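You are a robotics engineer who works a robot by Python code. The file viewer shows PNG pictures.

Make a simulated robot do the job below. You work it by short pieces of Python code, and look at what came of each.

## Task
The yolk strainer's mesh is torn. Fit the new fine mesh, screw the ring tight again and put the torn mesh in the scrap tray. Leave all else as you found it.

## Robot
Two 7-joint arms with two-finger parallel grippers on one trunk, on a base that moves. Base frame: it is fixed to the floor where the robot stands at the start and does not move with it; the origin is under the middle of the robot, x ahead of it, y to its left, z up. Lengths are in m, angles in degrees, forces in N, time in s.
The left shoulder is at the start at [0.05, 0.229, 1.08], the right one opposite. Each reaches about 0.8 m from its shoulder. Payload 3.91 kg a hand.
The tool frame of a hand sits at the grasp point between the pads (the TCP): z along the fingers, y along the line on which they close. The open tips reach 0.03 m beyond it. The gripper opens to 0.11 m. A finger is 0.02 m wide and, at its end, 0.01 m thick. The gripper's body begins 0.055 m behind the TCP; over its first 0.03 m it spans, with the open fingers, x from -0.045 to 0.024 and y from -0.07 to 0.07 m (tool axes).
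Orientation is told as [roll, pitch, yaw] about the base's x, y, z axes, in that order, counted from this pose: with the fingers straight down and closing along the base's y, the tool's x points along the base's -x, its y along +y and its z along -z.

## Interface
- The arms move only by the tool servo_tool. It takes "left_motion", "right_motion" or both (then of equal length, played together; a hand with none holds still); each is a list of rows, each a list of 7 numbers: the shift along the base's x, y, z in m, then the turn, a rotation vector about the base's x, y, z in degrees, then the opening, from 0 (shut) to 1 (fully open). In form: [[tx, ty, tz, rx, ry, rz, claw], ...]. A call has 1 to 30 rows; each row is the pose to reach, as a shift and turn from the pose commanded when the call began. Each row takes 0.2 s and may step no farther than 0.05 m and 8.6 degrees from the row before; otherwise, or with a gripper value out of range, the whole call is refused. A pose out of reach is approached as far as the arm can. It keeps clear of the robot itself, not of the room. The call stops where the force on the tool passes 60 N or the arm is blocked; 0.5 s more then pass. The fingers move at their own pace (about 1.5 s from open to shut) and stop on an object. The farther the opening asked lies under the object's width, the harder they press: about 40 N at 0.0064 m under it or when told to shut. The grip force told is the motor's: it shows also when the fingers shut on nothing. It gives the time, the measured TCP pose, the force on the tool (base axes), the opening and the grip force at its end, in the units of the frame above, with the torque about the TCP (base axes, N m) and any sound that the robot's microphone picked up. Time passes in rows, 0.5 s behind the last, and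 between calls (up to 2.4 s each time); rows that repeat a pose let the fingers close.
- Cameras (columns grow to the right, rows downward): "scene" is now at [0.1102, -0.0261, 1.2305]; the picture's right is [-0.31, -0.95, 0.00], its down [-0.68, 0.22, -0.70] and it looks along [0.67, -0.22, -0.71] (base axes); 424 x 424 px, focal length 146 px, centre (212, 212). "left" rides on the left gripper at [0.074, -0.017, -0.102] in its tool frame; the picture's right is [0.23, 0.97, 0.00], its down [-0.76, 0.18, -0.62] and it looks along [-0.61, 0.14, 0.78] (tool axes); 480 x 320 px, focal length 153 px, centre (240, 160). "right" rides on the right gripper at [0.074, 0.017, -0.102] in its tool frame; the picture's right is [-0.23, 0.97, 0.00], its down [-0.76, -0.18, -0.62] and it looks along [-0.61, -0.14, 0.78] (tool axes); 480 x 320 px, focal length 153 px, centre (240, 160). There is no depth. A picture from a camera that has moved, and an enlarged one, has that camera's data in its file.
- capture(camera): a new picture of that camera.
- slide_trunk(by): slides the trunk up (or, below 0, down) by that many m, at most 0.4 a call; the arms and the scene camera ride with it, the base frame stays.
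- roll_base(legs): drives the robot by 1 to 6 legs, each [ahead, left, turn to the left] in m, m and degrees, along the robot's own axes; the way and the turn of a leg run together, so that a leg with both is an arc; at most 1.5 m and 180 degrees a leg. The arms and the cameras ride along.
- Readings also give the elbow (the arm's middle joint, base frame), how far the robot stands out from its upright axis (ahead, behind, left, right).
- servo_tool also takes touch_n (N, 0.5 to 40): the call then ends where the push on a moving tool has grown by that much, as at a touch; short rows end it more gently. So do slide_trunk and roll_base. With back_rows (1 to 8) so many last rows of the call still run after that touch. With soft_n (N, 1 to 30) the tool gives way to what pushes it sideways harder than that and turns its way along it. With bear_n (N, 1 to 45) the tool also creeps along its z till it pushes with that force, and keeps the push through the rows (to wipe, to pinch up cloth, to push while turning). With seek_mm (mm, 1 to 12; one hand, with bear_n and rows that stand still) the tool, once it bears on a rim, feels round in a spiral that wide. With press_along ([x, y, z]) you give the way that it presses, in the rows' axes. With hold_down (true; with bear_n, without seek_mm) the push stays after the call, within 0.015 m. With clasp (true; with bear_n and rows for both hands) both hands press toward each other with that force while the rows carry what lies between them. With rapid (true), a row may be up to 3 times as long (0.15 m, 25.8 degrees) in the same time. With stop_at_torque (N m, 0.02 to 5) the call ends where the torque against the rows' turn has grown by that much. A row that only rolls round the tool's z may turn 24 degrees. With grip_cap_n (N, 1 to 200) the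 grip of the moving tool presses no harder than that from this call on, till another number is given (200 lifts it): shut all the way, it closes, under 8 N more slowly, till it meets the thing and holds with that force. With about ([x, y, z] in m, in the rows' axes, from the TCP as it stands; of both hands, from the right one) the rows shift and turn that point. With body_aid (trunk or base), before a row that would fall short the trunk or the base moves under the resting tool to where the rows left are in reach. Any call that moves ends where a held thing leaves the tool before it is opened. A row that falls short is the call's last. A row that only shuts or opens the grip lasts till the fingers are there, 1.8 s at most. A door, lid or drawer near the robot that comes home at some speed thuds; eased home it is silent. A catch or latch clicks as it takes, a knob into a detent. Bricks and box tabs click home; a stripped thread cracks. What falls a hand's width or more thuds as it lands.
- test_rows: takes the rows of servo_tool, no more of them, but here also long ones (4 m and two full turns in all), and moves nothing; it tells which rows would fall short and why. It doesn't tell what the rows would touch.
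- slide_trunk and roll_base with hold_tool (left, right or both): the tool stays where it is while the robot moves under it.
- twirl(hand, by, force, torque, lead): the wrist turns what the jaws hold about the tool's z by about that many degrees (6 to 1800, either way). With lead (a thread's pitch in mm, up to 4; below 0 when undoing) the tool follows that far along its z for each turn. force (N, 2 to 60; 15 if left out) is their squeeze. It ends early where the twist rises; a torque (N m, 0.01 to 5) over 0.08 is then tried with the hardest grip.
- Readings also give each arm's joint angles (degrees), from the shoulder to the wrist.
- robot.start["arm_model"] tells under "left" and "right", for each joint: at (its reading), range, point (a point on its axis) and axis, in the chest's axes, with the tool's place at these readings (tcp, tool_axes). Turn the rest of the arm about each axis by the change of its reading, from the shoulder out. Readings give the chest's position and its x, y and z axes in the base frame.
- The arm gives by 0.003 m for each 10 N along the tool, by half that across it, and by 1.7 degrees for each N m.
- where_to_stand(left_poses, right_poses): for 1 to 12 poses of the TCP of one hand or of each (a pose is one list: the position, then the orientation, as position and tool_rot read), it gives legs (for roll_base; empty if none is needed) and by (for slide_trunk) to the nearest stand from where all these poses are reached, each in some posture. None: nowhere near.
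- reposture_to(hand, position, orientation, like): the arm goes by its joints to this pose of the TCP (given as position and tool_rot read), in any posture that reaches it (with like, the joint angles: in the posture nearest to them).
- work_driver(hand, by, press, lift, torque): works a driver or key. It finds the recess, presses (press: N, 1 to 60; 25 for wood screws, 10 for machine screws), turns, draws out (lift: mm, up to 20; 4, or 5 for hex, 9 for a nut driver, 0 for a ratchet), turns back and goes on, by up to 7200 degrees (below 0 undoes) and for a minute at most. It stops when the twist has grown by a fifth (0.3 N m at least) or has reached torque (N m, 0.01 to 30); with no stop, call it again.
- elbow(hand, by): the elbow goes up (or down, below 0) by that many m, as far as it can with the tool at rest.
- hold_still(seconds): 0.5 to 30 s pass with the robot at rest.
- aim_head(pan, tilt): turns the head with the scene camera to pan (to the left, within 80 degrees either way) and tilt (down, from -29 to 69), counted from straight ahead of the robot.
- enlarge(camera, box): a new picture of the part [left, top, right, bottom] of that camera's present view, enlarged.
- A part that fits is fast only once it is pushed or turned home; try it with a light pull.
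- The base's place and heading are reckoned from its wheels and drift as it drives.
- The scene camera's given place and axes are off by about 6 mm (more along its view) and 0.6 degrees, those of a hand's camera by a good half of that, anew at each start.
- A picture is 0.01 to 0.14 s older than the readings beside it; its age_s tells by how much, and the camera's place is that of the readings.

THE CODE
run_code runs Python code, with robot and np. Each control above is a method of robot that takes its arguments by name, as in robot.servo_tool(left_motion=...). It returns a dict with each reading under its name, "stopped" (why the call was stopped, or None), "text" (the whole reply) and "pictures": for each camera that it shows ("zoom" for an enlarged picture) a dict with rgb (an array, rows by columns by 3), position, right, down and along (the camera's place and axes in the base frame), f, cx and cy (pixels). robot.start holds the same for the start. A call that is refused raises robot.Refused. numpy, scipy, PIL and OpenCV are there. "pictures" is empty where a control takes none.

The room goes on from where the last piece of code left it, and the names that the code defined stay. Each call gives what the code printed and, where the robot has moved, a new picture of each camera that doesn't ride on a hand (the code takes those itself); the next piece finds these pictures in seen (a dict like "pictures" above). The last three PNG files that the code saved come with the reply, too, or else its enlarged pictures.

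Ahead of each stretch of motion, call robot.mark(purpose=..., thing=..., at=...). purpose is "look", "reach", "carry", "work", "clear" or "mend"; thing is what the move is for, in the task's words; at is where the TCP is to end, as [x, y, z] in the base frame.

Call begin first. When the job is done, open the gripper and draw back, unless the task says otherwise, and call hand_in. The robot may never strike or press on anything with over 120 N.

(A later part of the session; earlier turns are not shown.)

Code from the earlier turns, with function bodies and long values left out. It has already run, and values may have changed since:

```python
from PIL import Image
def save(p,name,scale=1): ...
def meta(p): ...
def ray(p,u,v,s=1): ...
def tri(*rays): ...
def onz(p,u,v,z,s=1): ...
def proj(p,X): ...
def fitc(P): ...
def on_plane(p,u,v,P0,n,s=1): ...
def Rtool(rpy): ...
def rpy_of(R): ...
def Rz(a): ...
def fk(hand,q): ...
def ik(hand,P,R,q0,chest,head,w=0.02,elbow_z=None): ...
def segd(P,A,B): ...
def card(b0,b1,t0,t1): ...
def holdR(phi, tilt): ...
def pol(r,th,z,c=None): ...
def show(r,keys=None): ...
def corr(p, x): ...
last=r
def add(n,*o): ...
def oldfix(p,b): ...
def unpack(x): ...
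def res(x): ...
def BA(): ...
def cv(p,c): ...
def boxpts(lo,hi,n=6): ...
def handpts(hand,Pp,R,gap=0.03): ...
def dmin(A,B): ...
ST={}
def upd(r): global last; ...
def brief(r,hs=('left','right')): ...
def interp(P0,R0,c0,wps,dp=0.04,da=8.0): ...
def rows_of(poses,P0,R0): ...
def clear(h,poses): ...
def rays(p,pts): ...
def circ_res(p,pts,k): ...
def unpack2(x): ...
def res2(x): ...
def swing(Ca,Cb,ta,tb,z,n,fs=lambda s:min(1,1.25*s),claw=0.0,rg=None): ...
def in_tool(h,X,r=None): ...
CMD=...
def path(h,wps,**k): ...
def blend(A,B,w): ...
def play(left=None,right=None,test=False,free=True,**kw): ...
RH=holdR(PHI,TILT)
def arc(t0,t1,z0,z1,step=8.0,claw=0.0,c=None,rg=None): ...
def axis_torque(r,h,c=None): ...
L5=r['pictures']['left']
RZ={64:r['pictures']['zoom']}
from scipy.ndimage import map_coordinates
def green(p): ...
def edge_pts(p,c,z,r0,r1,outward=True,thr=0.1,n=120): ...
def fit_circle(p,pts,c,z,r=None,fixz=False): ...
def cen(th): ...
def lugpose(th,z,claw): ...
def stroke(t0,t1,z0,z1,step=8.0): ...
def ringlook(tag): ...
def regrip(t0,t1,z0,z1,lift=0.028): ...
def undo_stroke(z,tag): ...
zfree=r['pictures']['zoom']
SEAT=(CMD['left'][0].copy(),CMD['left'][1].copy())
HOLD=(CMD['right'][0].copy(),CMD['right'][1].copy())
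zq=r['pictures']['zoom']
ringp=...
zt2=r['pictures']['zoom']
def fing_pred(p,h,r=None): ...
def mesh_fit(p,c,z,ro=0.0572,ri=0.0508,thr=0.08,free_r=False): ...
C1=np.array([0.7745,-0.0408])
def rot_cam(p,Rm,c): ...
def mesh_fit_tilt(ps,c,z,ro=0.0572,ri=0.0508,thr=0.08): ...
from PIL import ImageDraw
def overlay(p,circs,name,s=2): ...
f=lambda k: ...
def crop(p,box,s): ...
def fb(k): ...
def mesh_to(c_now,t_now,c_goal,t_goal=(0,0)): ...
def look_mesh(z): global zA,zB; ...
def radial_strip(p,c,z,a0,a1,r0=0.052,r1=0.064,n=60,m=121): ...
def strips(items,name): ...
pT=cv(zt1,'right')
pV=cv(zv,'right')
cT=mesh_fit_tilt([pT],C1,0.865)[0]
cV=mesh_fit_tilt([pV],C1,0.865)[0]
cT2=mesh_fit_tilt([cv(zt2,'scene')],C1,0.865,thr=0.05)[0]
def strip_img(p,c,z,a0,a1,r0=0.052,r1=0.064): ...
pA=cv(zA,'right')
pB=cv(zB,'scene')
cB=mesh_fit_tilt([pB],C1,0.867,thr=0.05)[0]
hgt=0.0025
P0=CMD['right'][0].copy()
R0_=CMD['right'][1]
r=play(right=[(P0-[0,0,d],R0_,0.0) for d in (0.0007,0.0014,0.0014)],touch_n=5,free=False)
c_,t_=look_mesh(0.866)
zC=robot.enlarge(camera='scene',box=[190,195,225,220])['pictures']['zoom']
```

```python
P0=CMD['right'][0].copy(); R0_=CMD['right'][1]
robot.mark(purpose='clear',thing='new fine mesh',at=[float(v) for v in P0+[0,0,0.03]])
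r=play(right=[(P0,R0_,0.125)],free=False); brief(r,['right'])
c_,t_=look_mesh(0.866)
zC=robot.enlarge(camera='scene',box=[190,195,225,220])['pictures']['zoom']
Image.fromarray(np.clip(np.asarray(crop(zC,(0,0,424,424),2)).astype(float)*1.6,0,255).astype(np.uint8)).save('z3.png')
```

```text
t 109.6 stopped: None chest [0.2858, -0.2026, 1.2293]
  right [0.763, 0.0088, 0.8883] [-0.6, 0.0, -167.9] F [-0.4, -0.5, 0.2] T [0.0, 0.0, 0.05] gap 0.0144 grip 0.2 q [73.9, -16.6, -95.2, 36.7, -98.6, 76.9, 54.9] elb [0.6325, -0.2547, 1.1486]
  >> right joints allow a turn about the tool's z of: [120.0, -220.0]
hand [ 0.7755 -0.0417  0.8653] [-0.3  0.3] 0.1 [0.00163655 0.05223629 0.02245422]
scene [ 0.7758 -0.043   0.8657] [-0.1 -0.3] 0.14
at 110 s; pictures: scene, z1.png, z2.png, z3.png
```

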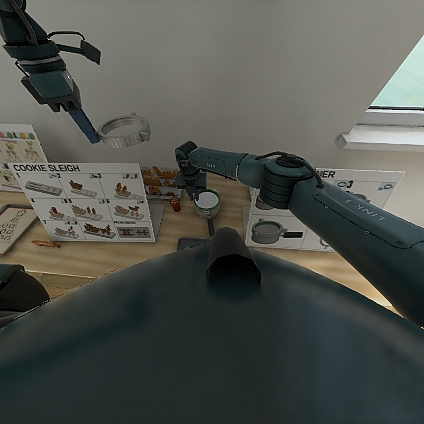

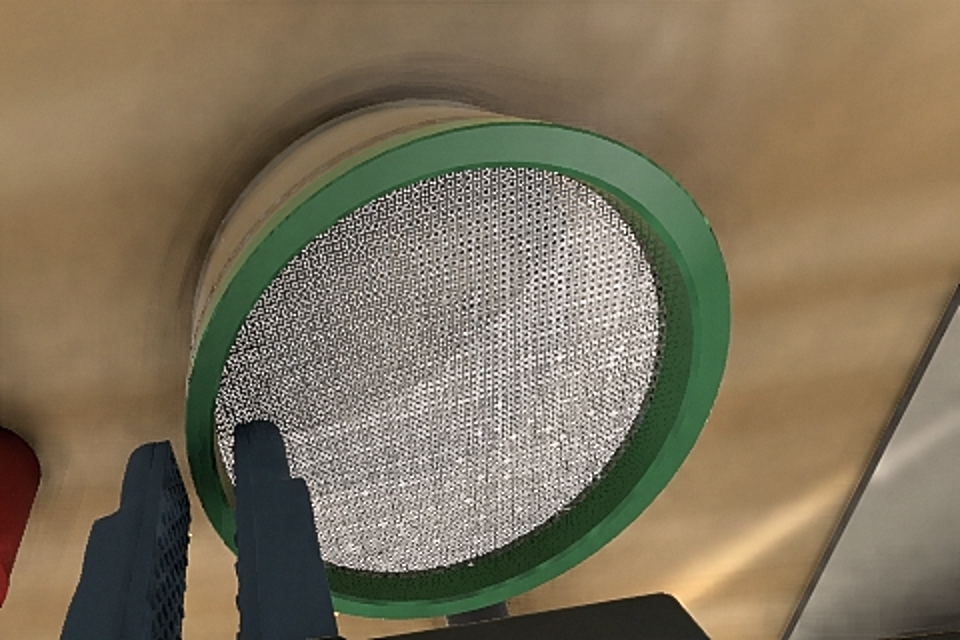

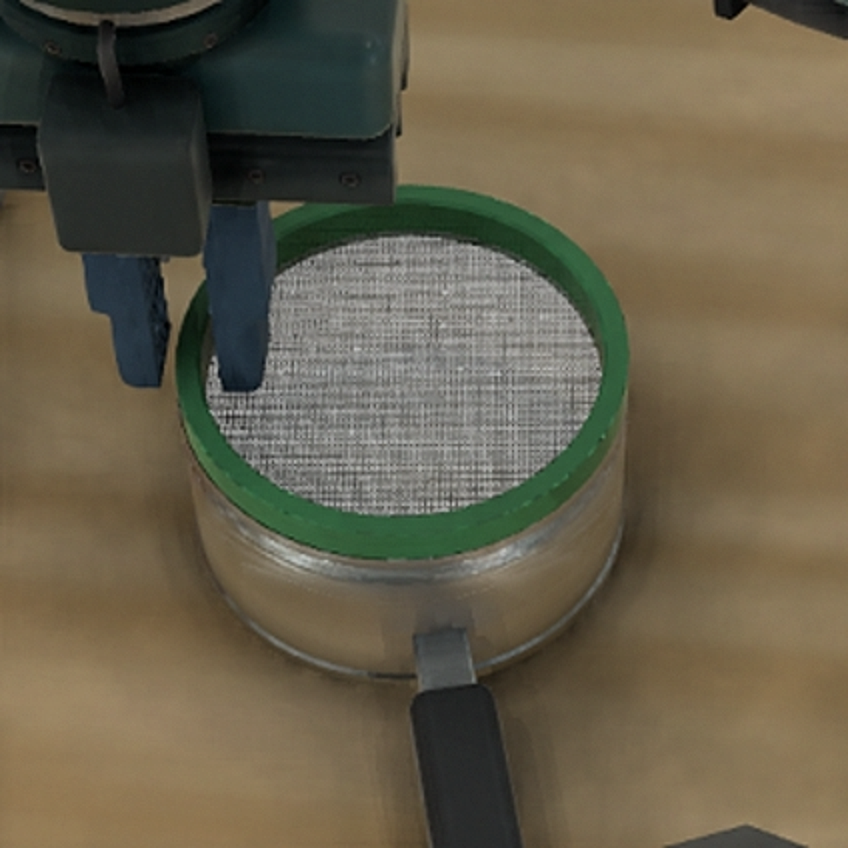

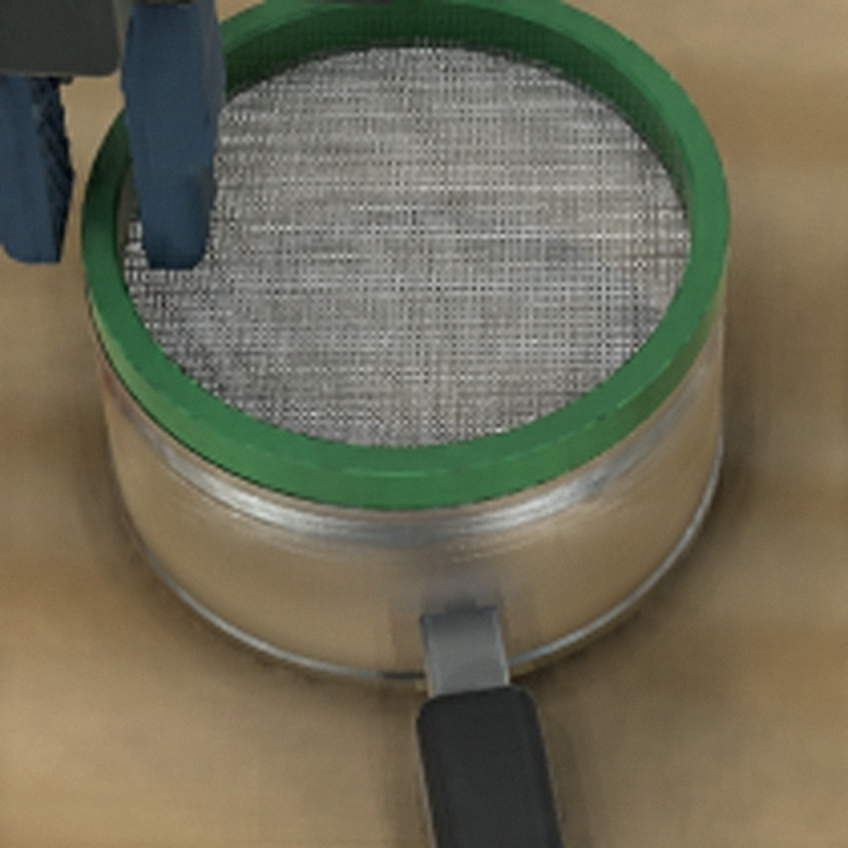

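```python
P0=CMD['right'][0].copy(); R0_=CMD['right'][1]
PH=HOLD[0]+np.array([0.0008,-0.0008,-0.001])
pr=path('right',[(P0+[0,0,0.012],R0_,0.14),(P0+[0,0,0.032],R0_,0.18),([0.70,-0.05,0.925],holdR(200,18),0.3),(PH+[-0.002,-0.001,0.05],RH,0.36),(PH+[0,0,0.02],RH,0.35),(PH,RH,0.33)],dp=0.035)
above=SEAT[0]+[0.0008,-0.0008,0.035]
pl=[(*CMD['left'],0.0)]*3+path('left',[([0.705,0.07,1.14],SEAT[1],0),([0.72,0.02,1.05],SEAT[1],0),(above,SEAT[1],0)],dp=0.04)
n=max(len(pl),len(pr)); A=pl+[pl[-1]]*(n-len(pl)); B=pr+[pr[-1]]*(n-len(pr))
print(len(pl),len(pr),clear('right',pr),clear('left',pl))
print([dmin(np.vstack([handpts('left',a[0],a[1],0.011),ringp@a[1].T+a[0]]),handpts('right',b[0],b[1],b[2]*0.11)) for a,b in zip(A,B)])
print('tip z',[round((b[0]+b[1][:,2]*0.03)[2],3) for b in pr],[round(np.linalg.norm((b[0]+b[1][:,2]*0.03)[:2]-C1),3) for b in pr])
print(play(left=pl,right=pr,test=True))
```

```text
14 10 0.047 0.056
[0.031, 0.031, 0.045, 0.031, 0.041, 0.043, 0.049, 0.063, 0.056, 0.047, 0.027, 0.023, 0.037, 0.027]
tip z [np.float64(0.871), np.float64(0.891), np.float64(0.893), np.float64(0.894), np.float64(0.896), np.float64(0.886), np.float64(0.875), np.float64(0.865), np.float64(0.835), np.float64(0.815)] [np.float64(0.052), np.float64(0.052), np.float64(0.043), np.float64(0.049), np.float64(0.066), np.float64(0.08), np.float64(0.096), np.float64(0.113), np.float64(0.111), np.float64(0.111)]
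every row is in reach
at 110 s; pictures: scene
```

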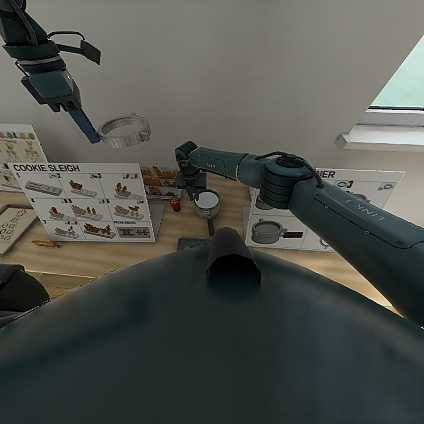

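```python
robot.mark(purpose='carry',thing='ring (back over the strainer; right hand to the handle)',at=[float(v) for v in above])
r=play(left=pl,right=pr); brief(r)
r=robot.capture(camera='right'); save(r['pictures']['right'],'z3.png',2)
if not last['stopped'] and np.linalg.norm(last['right_wrist_force'])<3:
    robot.mark(purpose='reach',thing='strainer handle',at=[float(v) for v in PH])
    r=play(right=[(*CMD['right'],0.0)],free=False); brief(r)
r=robot.enlarge(camera='right',box=[130,0,310,120]); zseat2=r['pictures']['zoom']; save(zseat2,'z1.png',2)
r=robot.enlarge(camera='scene',box=[170,170,240,240]); zp2=r['pictures']['zoom']; save(zp2,'z2.png',2)
r=robot.enlarge(camera='left',box=[130,0,400,180]); zq2=r['pictures']['zoom']; save(zq2,'z3.png',2)
```

```text
t 113.1 stopped: None chest [0.285, -0.2034, 1.2304]
  left [0.7237, 0.0108, 0.9221] [0.1, 0.0, 134.9] F [0.5, 0.1, -0.9] T [0.04, 0.06, -0.03] gap 0.0111 grip 40.3 q [89.5, 28.4, -110.9, 91.6, -91.0, 68.8, 6.5] elb [0.5341, 0.2187, 1.2209]
  right [0.6588, -0.0966, 0.8385] [0.1, 37.0, -154.6] F [0.6, 0.2, -0.1] T [0.01, 0.03, 0.0] gap 0.0366 grip 0.1 q [72.0, 9.1, -120.1, 105.3, -157.2, 72.6, 108.3] elb [0.6735, -0.3876, 1.1272]
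  >> left joints allow a turn about the tool's z of: [170.0, -160.0]
  >> right joints allow a turn about the tool's z of: [80.0, -310.0]
t 113.6 stopped: None chest [0.285, -0.2033, 1.2304]
  left [0.7238, 0.011, 0.9225] [0.1, 0.0, 135.0] F [-0.2, -0.9, -0.6] T [0.06, 0.11, 0.01] gap 0.0111 grip 40.2 q [89.6, 28.4, -110.9, 91.7, -90.9, 68.9, 6.5] elb [0.5364, 0.2173, 1.2214]
  right [0.6588, -0.0965, 0.8385] [0.0, 36.7, -154.5] F [-1.2, 0.5, -0.3] T [-0.01, 0.06, 0.0] gap 0.0217 grip 40.1 q [72.0, 9.1, -120.1, 105.3, -157.2, 72.6, 108.3] elb [0.6735, -0.3876, 1.1272]
  >> right joints allow a turn about the tool's z of: [80.0, -310.0]
at 114 s; pictures: scene, z1.png, z2.png, z3.png
```

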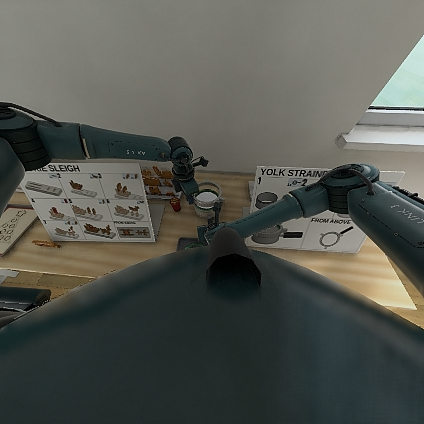

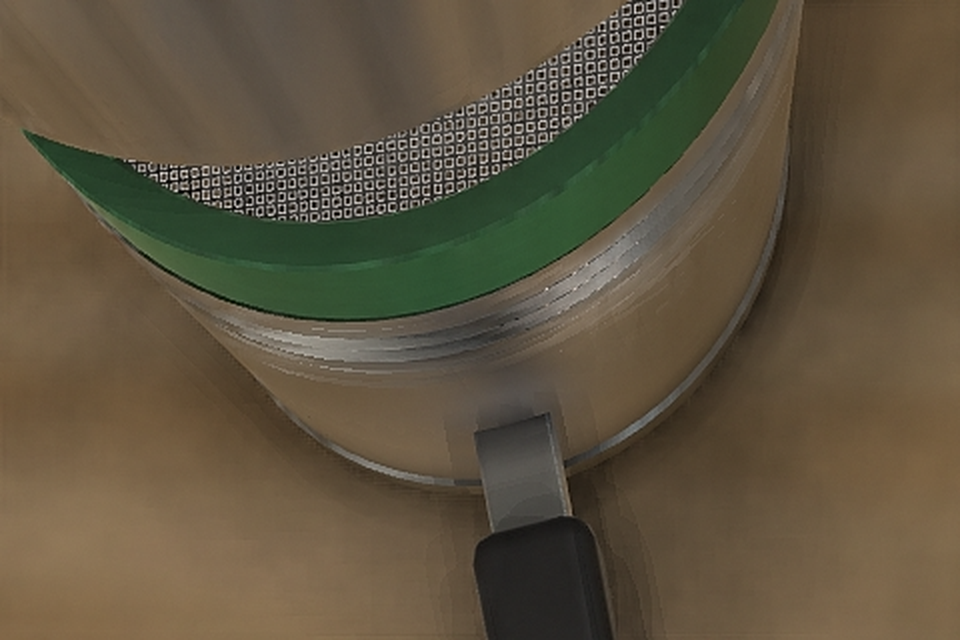

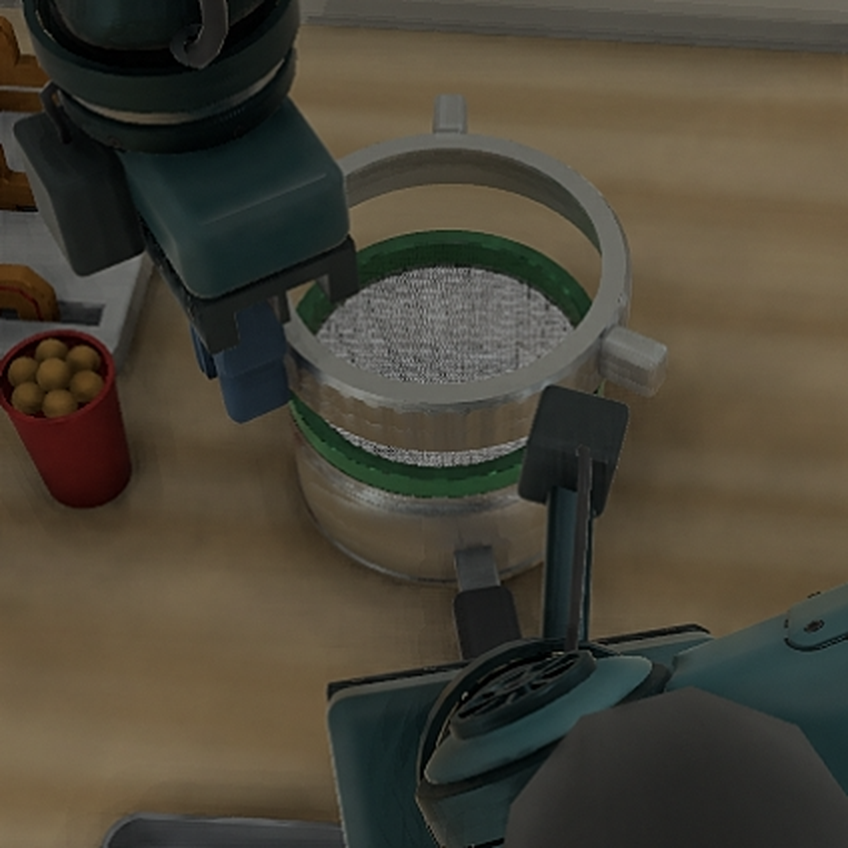

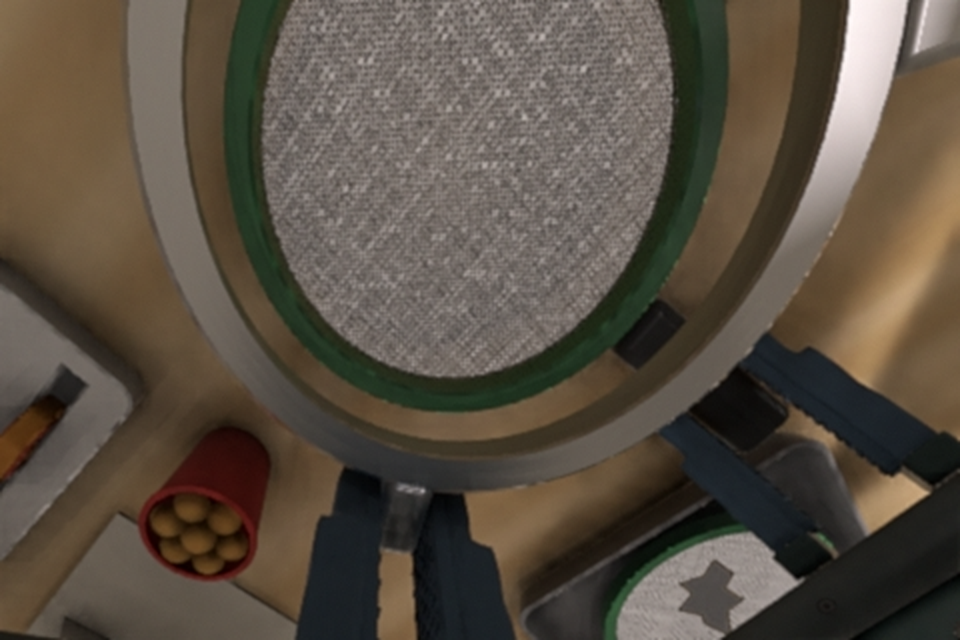

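```python
def ring_top_fit(p,c,z):
    # strongest brightness step near the ring's outer top edge, along rays
    a=np.asarray(p['rgb']).astype(float); sat=(a[...,0]-a[...,2])/(a.sum(2)/3+10); H,W=sat.shape; pts=[]
    rs=np.linspace(0.058,0.066,80)
    for th in np.linspace(0,2*np.pi,180,endpoint=False):
        uv=proj(p,np.c_[c[0]+rs*np.cos(th),c[1]+rs*np.sin(th),np.full(80,z)])
        if (uv<2).any() or (uv[:,0]>W-3).any() or (uv[:,1]>H-3).any(): continue
        g=map_coordinates(sat,[uv[:,1]-0.5,uv[:,0]-0.5],order=1); d=np.gradient(g); i=d.argmax()
        if g[-8:].mean()-g[:8].mean()>0.15: pts.append(uv[i]*2)
    return fit_circle(p,np.array(pts),c,z,0.062)
for nm,p in (('lift',zq),('now',zq2)):
    pc=cv(p,'left'); m=mesh_fit(pc,C1,0.865,thr=0.05); g=ring_top_fit(pc,m[0][:2],0.909); print(nm,m,g,'ring-mesh',np.round(g[0]-m[0][:3],4))
```

```text
lift (array([ 0.7738, -0.0409,  0.8648,  0.    ]), 0.16, 115, 0) (array([ 0.7756, -0.0422,  0.9092]), 0.39, 83) ring-mesh [ 0.0018 -0.0013  0.0444]
now (array([ 0.775 , -0.042 ,  0.8642,  0.    ]), 0.13, 117, 0) (array([ 0.7774, -0.0432,  0.9084]), 0.59, 83) ring-mesh [ 0.0024 -0.0012  0.0442]
at 114 s; pictures: none, as the robot has not moved
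```

```python
P0=CMD['left'][0]+np.array([-0.0014,0.0006,0]); R0_=CMD['left'][1]; zb0=ST['left']['P'][2]
robot.mark(purpose='carry',thing='ring (onto the thread)',at=[float(v) for v in P0-[0,0,0.037]])
r=play(left=[(P0-[0,0,d],R0_,0.0) for d in (0.012,0.021,0.025,0.028,0.031,0.034,0.036,0.038,0.040)],touch_n=4,free=False); brief(r); print('went',zb0-ST['left']['P'][2])
ringlook('on'); 
r=robot.enlarge(camera='scene',box=[170,170,240,240]); save(r['pictures']['zoom'],'z2.png',2)
r=robot.enlarge(camera='left',box=[130,0,400,180]); zq3=r['pictures']['zoom']; save(zq3,'z3.png',2)
```

```text
(resync left 0.0088 0.1 )
t 116.0 stopped: stopped in row 7 (left hand): the force on the tool changed by as much as was asked; the commanded pose now lies on the row's line, as far along as the tool got chest [0.2852, -0.2028, 1.2345]
  left [0.7223, 0.0119, 0.8904] [0.1, 0.0, 135.0] F [-0.9, 0.2, -1.6] T [0.08, 0.06, 0.0] gap 0.0111 grip 39.9 q [85.7, 27.0, -112.8, 88.8, -93.6, 65.3, 6.3] elb [0.5393, 0.2132, 1.2074]
  right [0.6593, -0.0965, 0.8385] [0.0, 36.7, -154.5] F [0.8, 0.2, 1.1] T [-0.03, 0.01, -0.06] gap 0.0217 grip 39.9 q [71.3, 8.9, -120.5, 104.3, -157.8, 72.0, 108.5] elb [0.6719, -0.3868, 1.1267]
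  >> left joints allow a turn about the tool's z of: [170.0, -160.0]
  >> stopped in row 7 (left hand): the force on the tool changed by as much as was asked; the commanded pose now lies on the row's line, as far along as the tool got
went 0.03210000000000002
at 116 s; pictures: scene, z1.png, z2.png, z3.png
```

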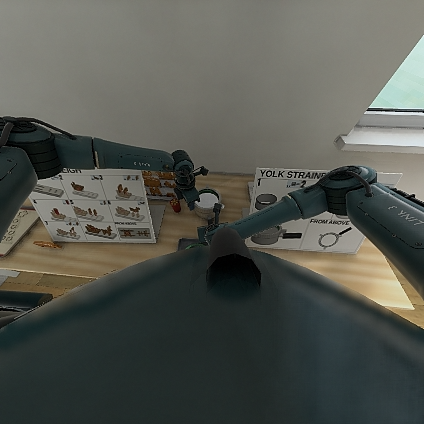

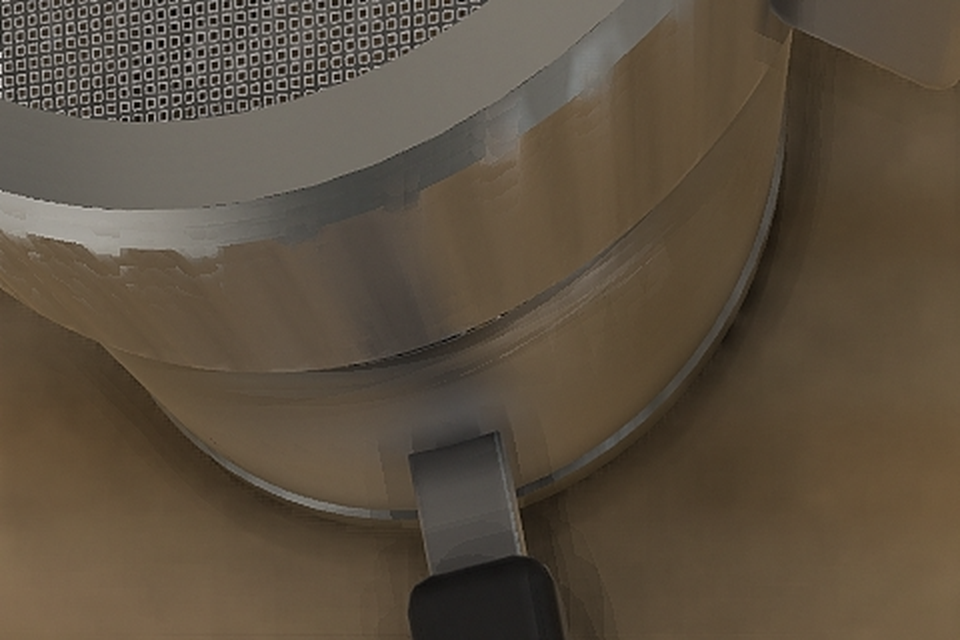

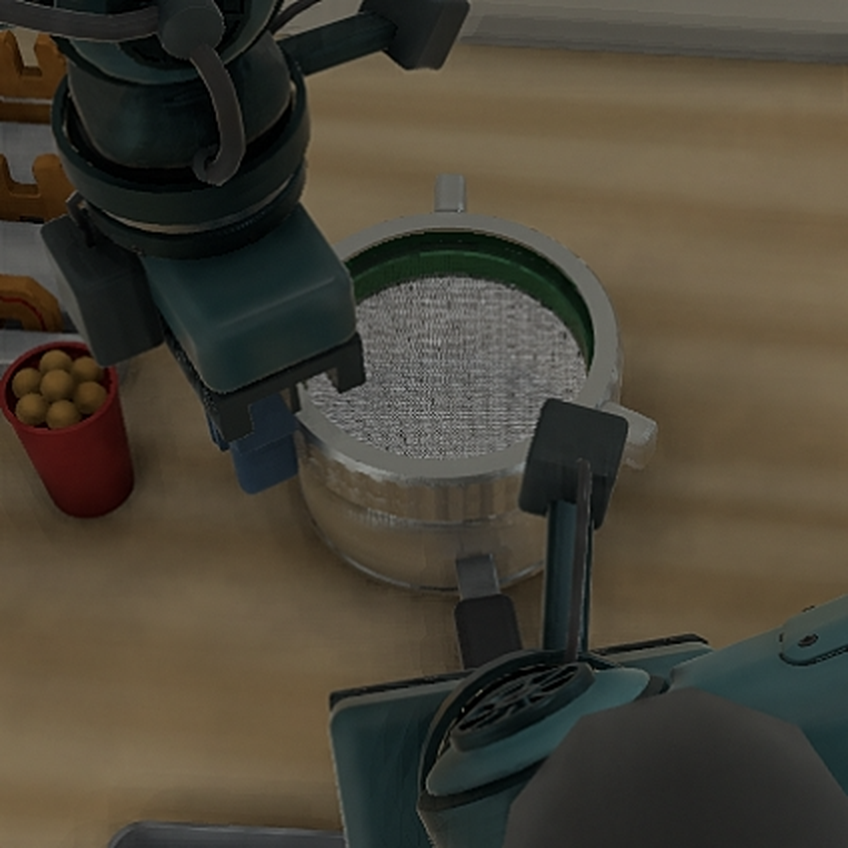

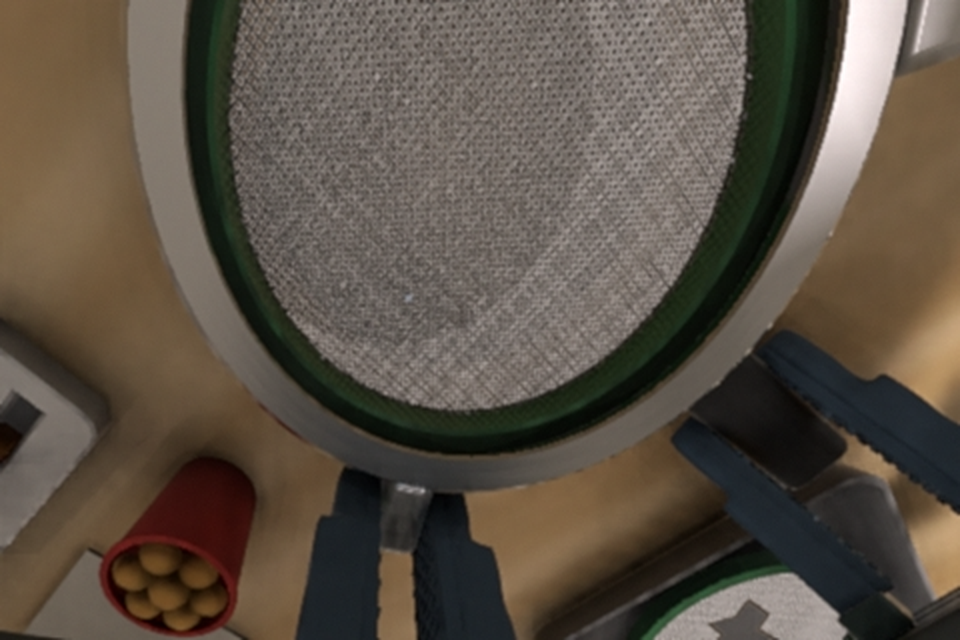

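```python
for nm,p,zr_ in (('on thread 64',L5,0.869),('came free',zfree,0.875),('now',zq3,0.879)):
    pc=cv(p,'left')
    m=fit_circle(pc,edge_pts(pc,C1,0.856,0.044,0.056,False,0.06),C1,0.856,0.0508)
    g=ring_top_fit(pc,m[0][:2],zr_); print(nm,m,g,'ring-mesh',np.round(g[0]-m[0],4))
save(zfree,'z1.png',2)
a=np.asarray(RZ[544]['rgb']).astype(float); b_=np.asarray(RZ['on']['rgb']).astype(float)
Image.fromarray(np.clip((a+b_)/2*1.5,0,255).astype(np.uint8)).resize((960,640),Image.LANCZOS).save('z2.png')
```

```text
on thread 64 (array([ 0.7766, -0.0399,  0.8564]), 0.15, 78) (array([ 0.7759, -0.0408,  0.8665]), 0.29, 85) ring-mesh [-0.0007 -0.0009  0.0101]
came free (array([ 0.7763, -0.0414,  0.8578]), 0.35, 78) (array([ 0.7754, -0.0428,  0.8724]), 0.42, 83) ring-mesh [-0.0009 -0.0014  0.0146]
now (array([ 0.7771, -0.041 ,  0.8581]), 0.29, 78) (array([ 0.776, -0.042,  0.876]), 0.3, 78) ring-mesh [-0.0011 -0.001   0.0179]
at 116 s; pictures: z1.png, z2.png
```

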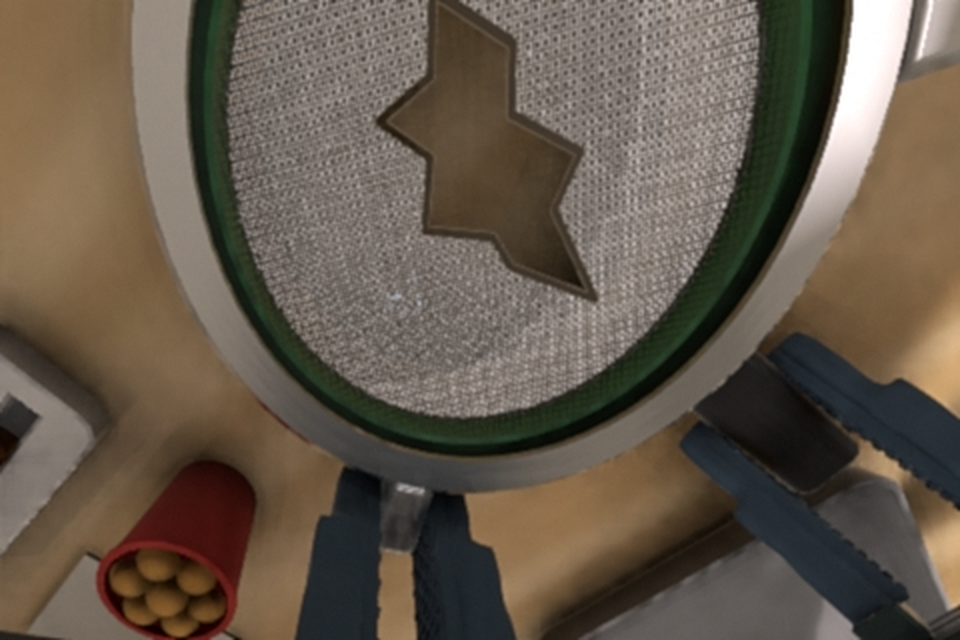

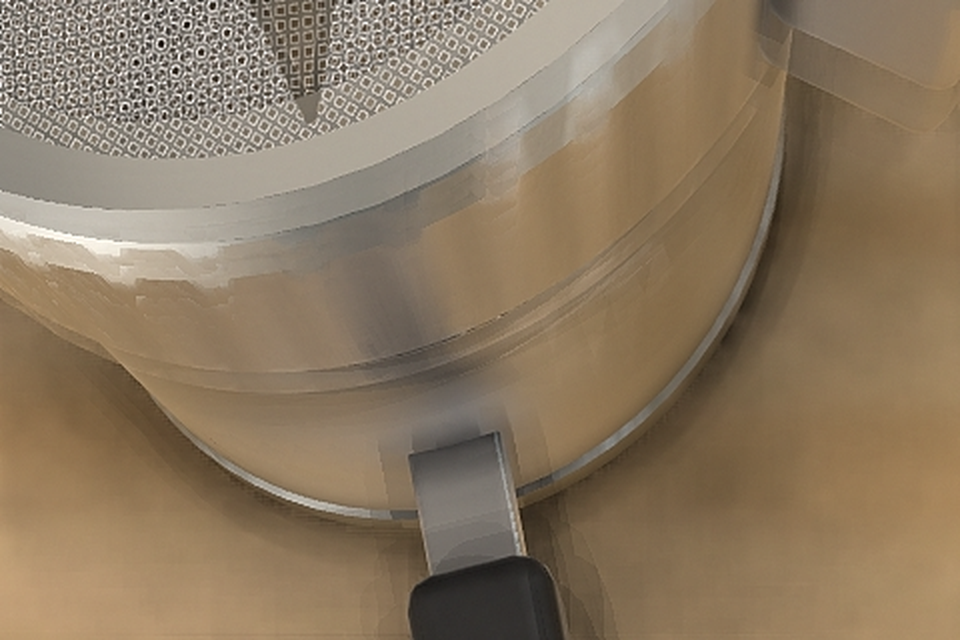

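```python
P0=CMD['left'][0]+np.array([0.0003,0.0001,0]); R0_=CMD['left'][1]; zb0=ST['left']['P'][2]
r=play(left=[(P0-[0,0,d],R0_,0.0) for d in (0.001,0.002,0.003,0.004,0.005,0.0055,0.0055)],touch_n=7,free=False); brief(r); print('went',zb0-ST['left']['P'][2])
ringlook('on2')
r=robot.enlarge(camera='scene',box=[170,170,240,240]); save(r['pictures']['zoom'],'z2.png',2)
def ring_vs_mesh(zr_):
    p=robot.enlarge(camera='left',box=[130,0,400,180])['pictures']['zoom']; save(p,'z3.png',2); pc=cv(p,'left')
    m=fit_circle(pc,edge_pts(pc,C1,0.856,0.044,0.056,False,0.06),C1,0.856,0.0508)
    g=ring_top_fit(pc,m[0][:2],zr_); print(m,g,'ring-mesh',np.round(g[0]-m[0],4))
ring_vs_mesh(0.875)
```

```text
t 117.5 stopped: None chest [0.2852, -0.2027, 1.2346]
  left [0.7226, 0.0109, 0.8853] [0.0, 0.1, 135.0] F [-1.7, 1.9, -1.3] T [0.28, -0.09, 0.1] gap 0.0111 grip 39.7 q [85.1, 26.8, -112.9, 88.5, -94.1, 64.8, 6.6] elb [0.5344, 0.2105, 1.2049]
  right [0.661, -0.0971, 0.8374] [0.2, 36.8, -154.8] F [1.3, -0.9, -0.5] T [-0.15, 0.1, -0.22] gap 0.0217 grip 40.4 q [71.3, 8.9, -120.5, 104.2, -157.8, 72.2, 108.7] elb [0.6719, -0.3868, 1.1267]
  >> left joints allow a turn about the tool's z of: [170.0, -160.0]
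went 0.005099999999999993
(array([ 0.7784, -0.0435,  0.8571]), 0.35, 80) (array([ 0.7776, -0.0444,  0.8715]), 0.39, 81) ring-mesh [-0.0008 -0.0009  0.0144]
at 118 s; pictures: scene, z1.png, z2.png, z3.png
```

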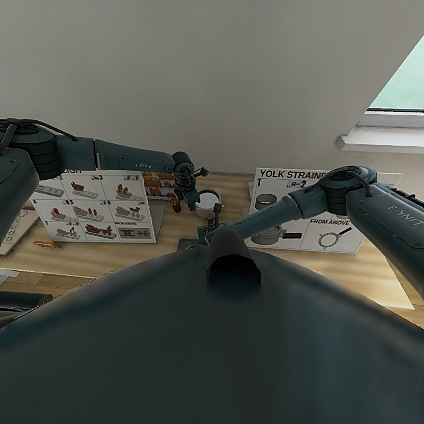

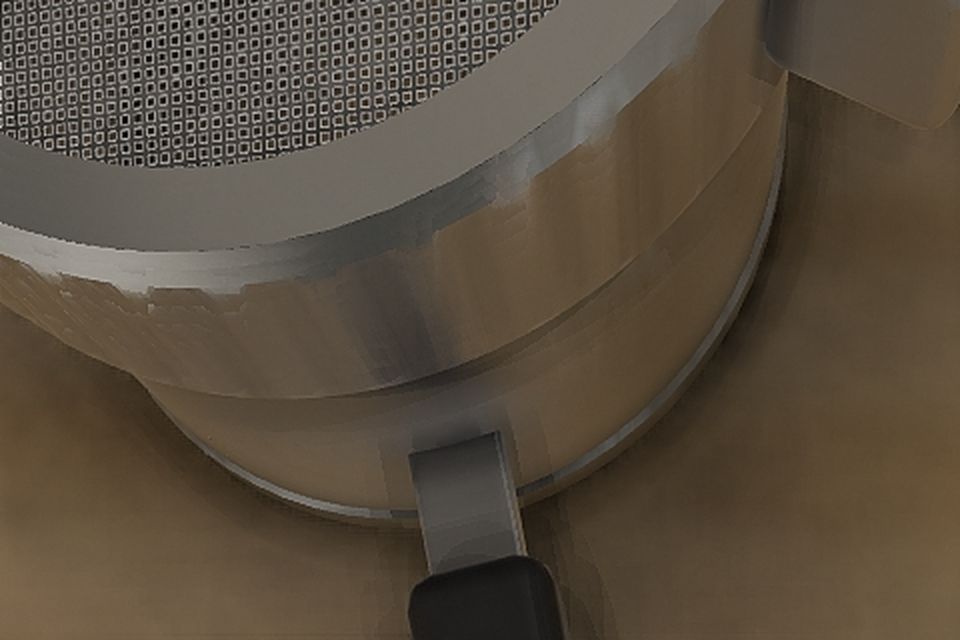

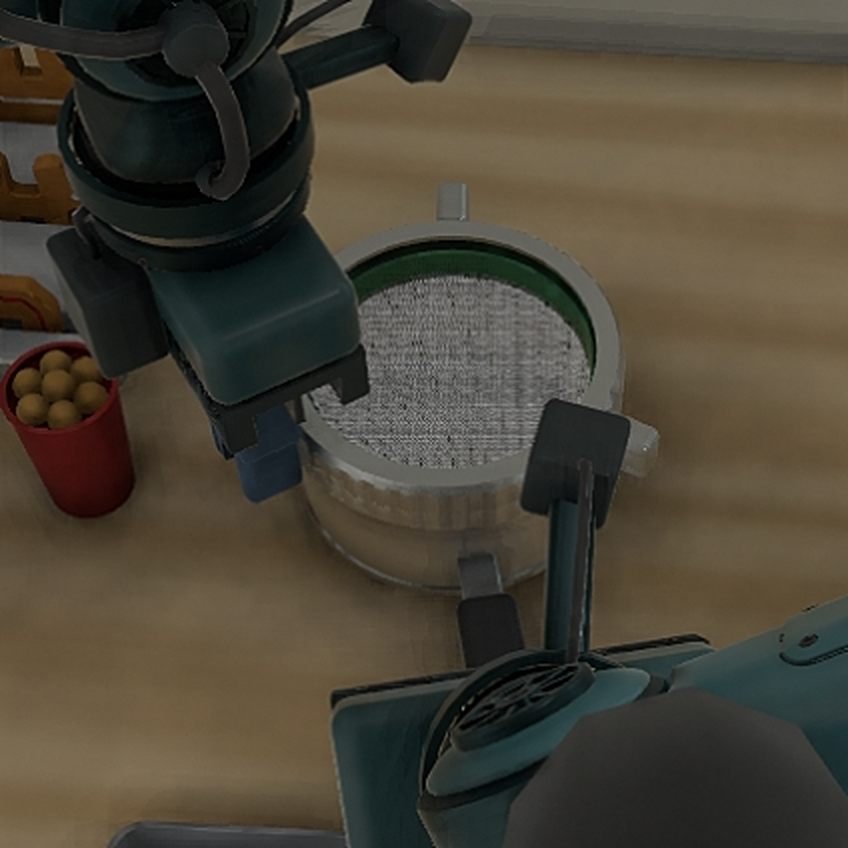

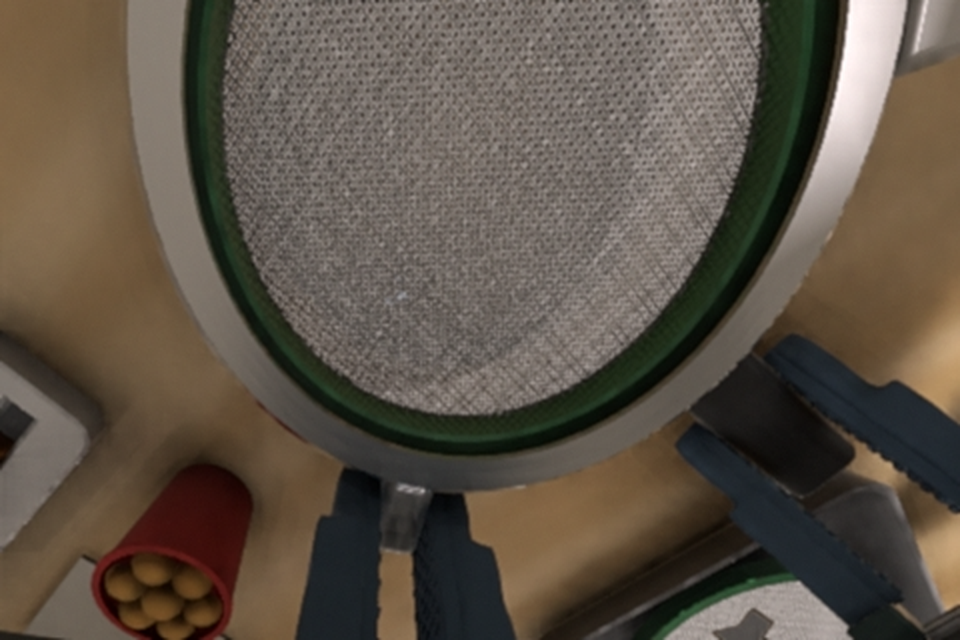

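```python
CA=np.array([0.7758,-0.0427]); CB=np.array([0.7748,-0.0402]); z=CMD['left'][0][2]; print(CMD['left'][0],lugpose(135,z,0)[0])
robot.mark(purpose='work',thing='ring (screw on)',at=[float(v) for v in lugpose(15,z-0.003,0)[0]])
pl=[lugpose(135,z-0.0018,0.0)]+stroke(135,95,z-0.0018,z-0.0025,step=5)
r=play(left=pl+[pl[-1]],free=False); brief(r); print(axis_torque(r,'left'),axis_torque(r,'right'))
ringlook('on3')
r=robot.enlarge(camera='scene',box=[170,170,240,240]); save(r['pictures']['zoom'],'z2.png',2)
ring_vs_mesh(0.873)
```

```text
[0.7226 0.012  0.8849] [0.72261552 0.01198448 0.8849    ]
t 119.8 stopped: None chest [0.2848, -0.2028, 1.2346]
  left [0.7697, 0.0321, 0.8842] [0.0, 0.2, 94.7] F [-0.8, 2.7, 3.6] T [0.0, 0.08, -0.01] gap 0.0111 grip 40.1 q [83.4, 23.5, -110.5, 74.6, -89.7, 66.0, -45.0] elb [0.5483, 0.1941, 1.1957]
  right [0.6607, -0.0971, 0.8374] [0.2, 36.8, -154.8] F [1.7, -1.1, 0.6] T [-0.03, -0.01, -0.26] gap 0.0217 grip 39.6 q [71.3, 8.7, -120.4, 104.1, -157.5, 72.4, 108.7] elb [0.671, -0.3859, 1.1285]
  >> left joints allow a turn about the tool's z of: [120.0, -210.0]
0.04 -0.04
(array([ 0.7771, -0.0424,  0.856 ]), 0.26, 77) (array([ 0.7761, -0.0424,  0.8701]), 0.29, 83) ring-mesh [-0.001   0.      0.0141]
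at 120 s; pictures: scene, z1.png, z2.png, z3.png
```

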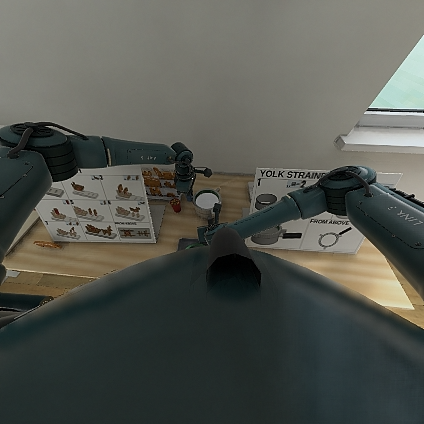

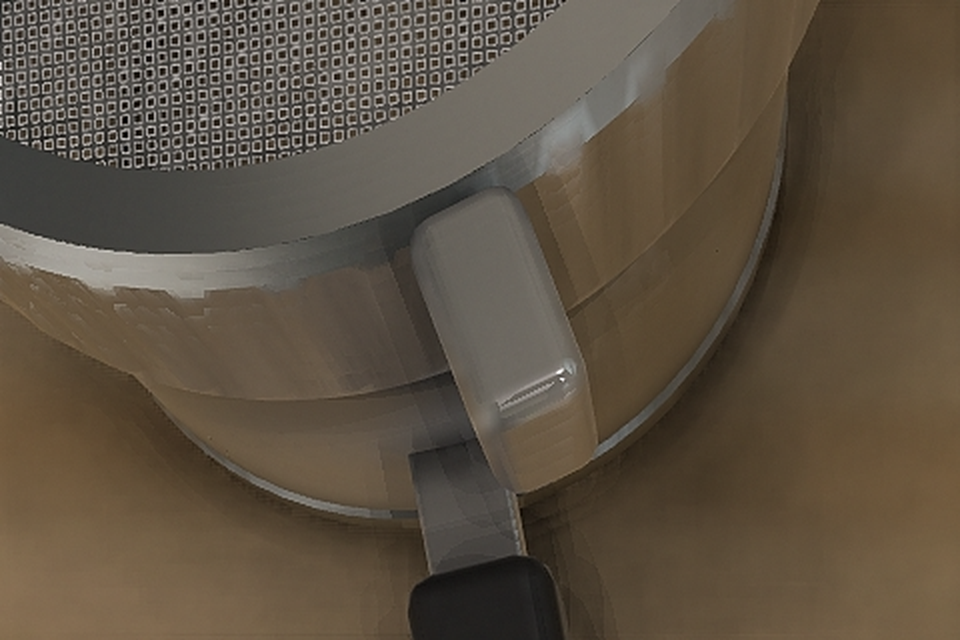

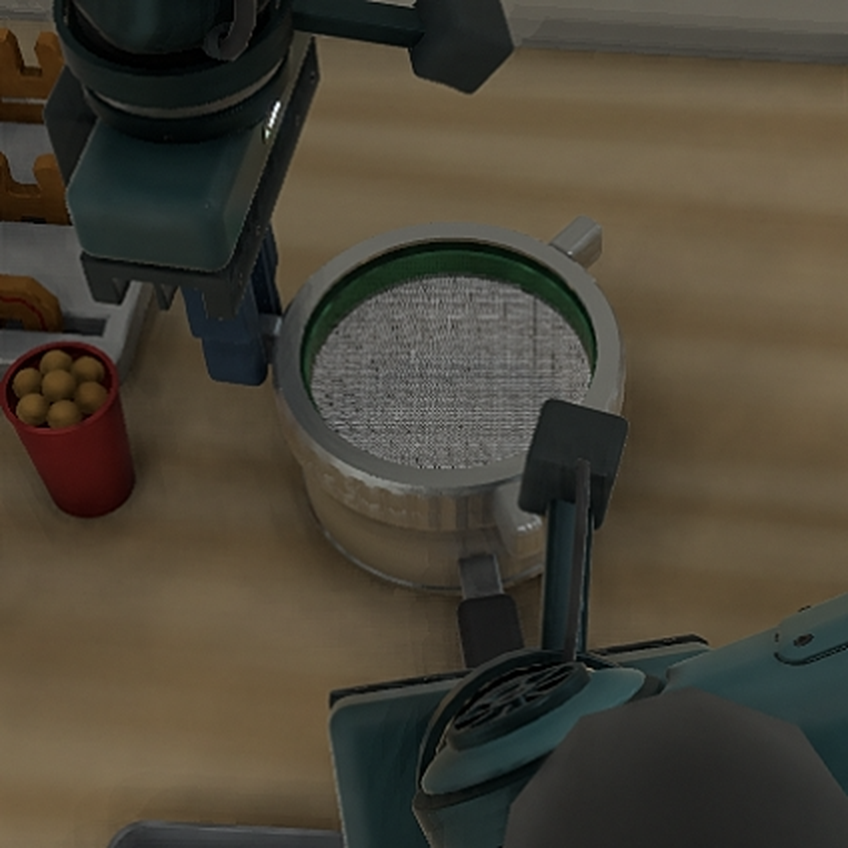

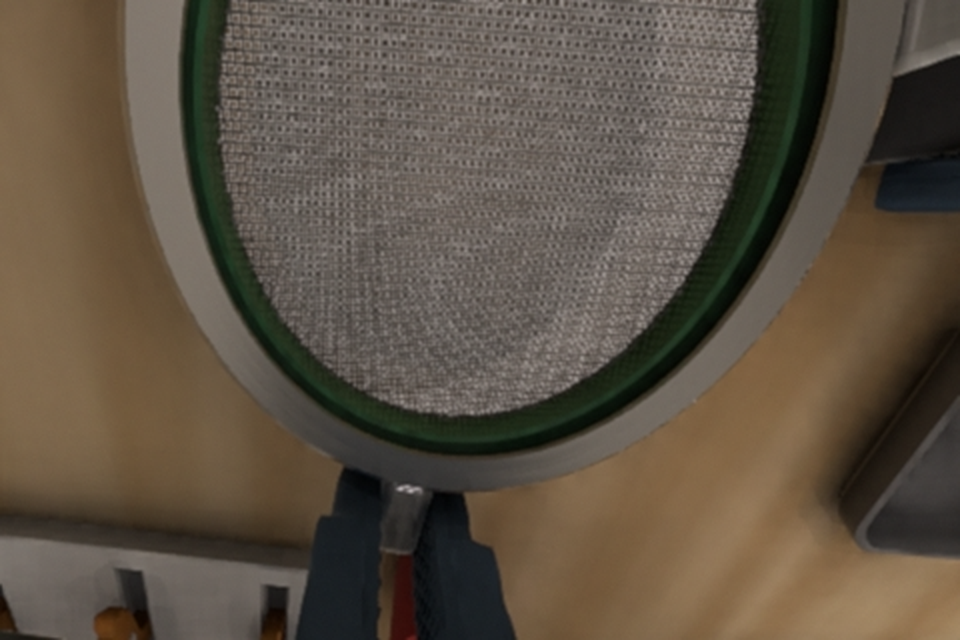

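```python
z=CMD['left'][0][2]
pl=stroke(95,15,z,z-0.0005)
r=play(left=pl+[pl[-1]],free=False); brief(r); print(axis_torque(r,'left'),axis_torque(r,'right'))
ringlook('in120')
r=robot.enlarge(camera='scene',box=[170,170,240,240]); save(r['pictures']['zoom'],'z2.png',2)
ring_vs_mesh(0.872)
```

```text
t 122.2 stopped: None chest [0.2851, -0.203, 1.2346]
  left [0.8477, -0.0234, 0.8855] [-0.1, 0.1, 14.9] F [4.4, 1.1, 2.5] T [-0.04, 0.23, -0.07] gap 0.0111 grip 40.2 q [78.3, 2.1, -104.7, 39.7, -85.7, 71.4, -138.8] elb [0.5844, 0.0827, 1.1699]
  right [0.6589, -0.0958, 0.8386] [0.3, 36.8, -154.7] F [-2.7, -2.6, 0.0] T [0.13, -0.38, -0.24] gap 0.0217 grip 39.7 q [71.2, 8.7, -120.5, 104.4, -157.7, 72.5, 108.7] elb [0.671, -0.3859, 1.1285]
  >> left joints allow a turn about the tool's z of: [30.0, -310.0]
-0.07 -0.09
(array([ 0.7767, -0.0433,  0.856 ]), 0.16, 76) (array([ 0.7762, -0.0425,  0.87  ]), 0.24, 92) ring-mesh [-0.0005  0.0008  0.014 ]
at 122 s; pictures: scene, z1.png, z2.png, z3.png
```

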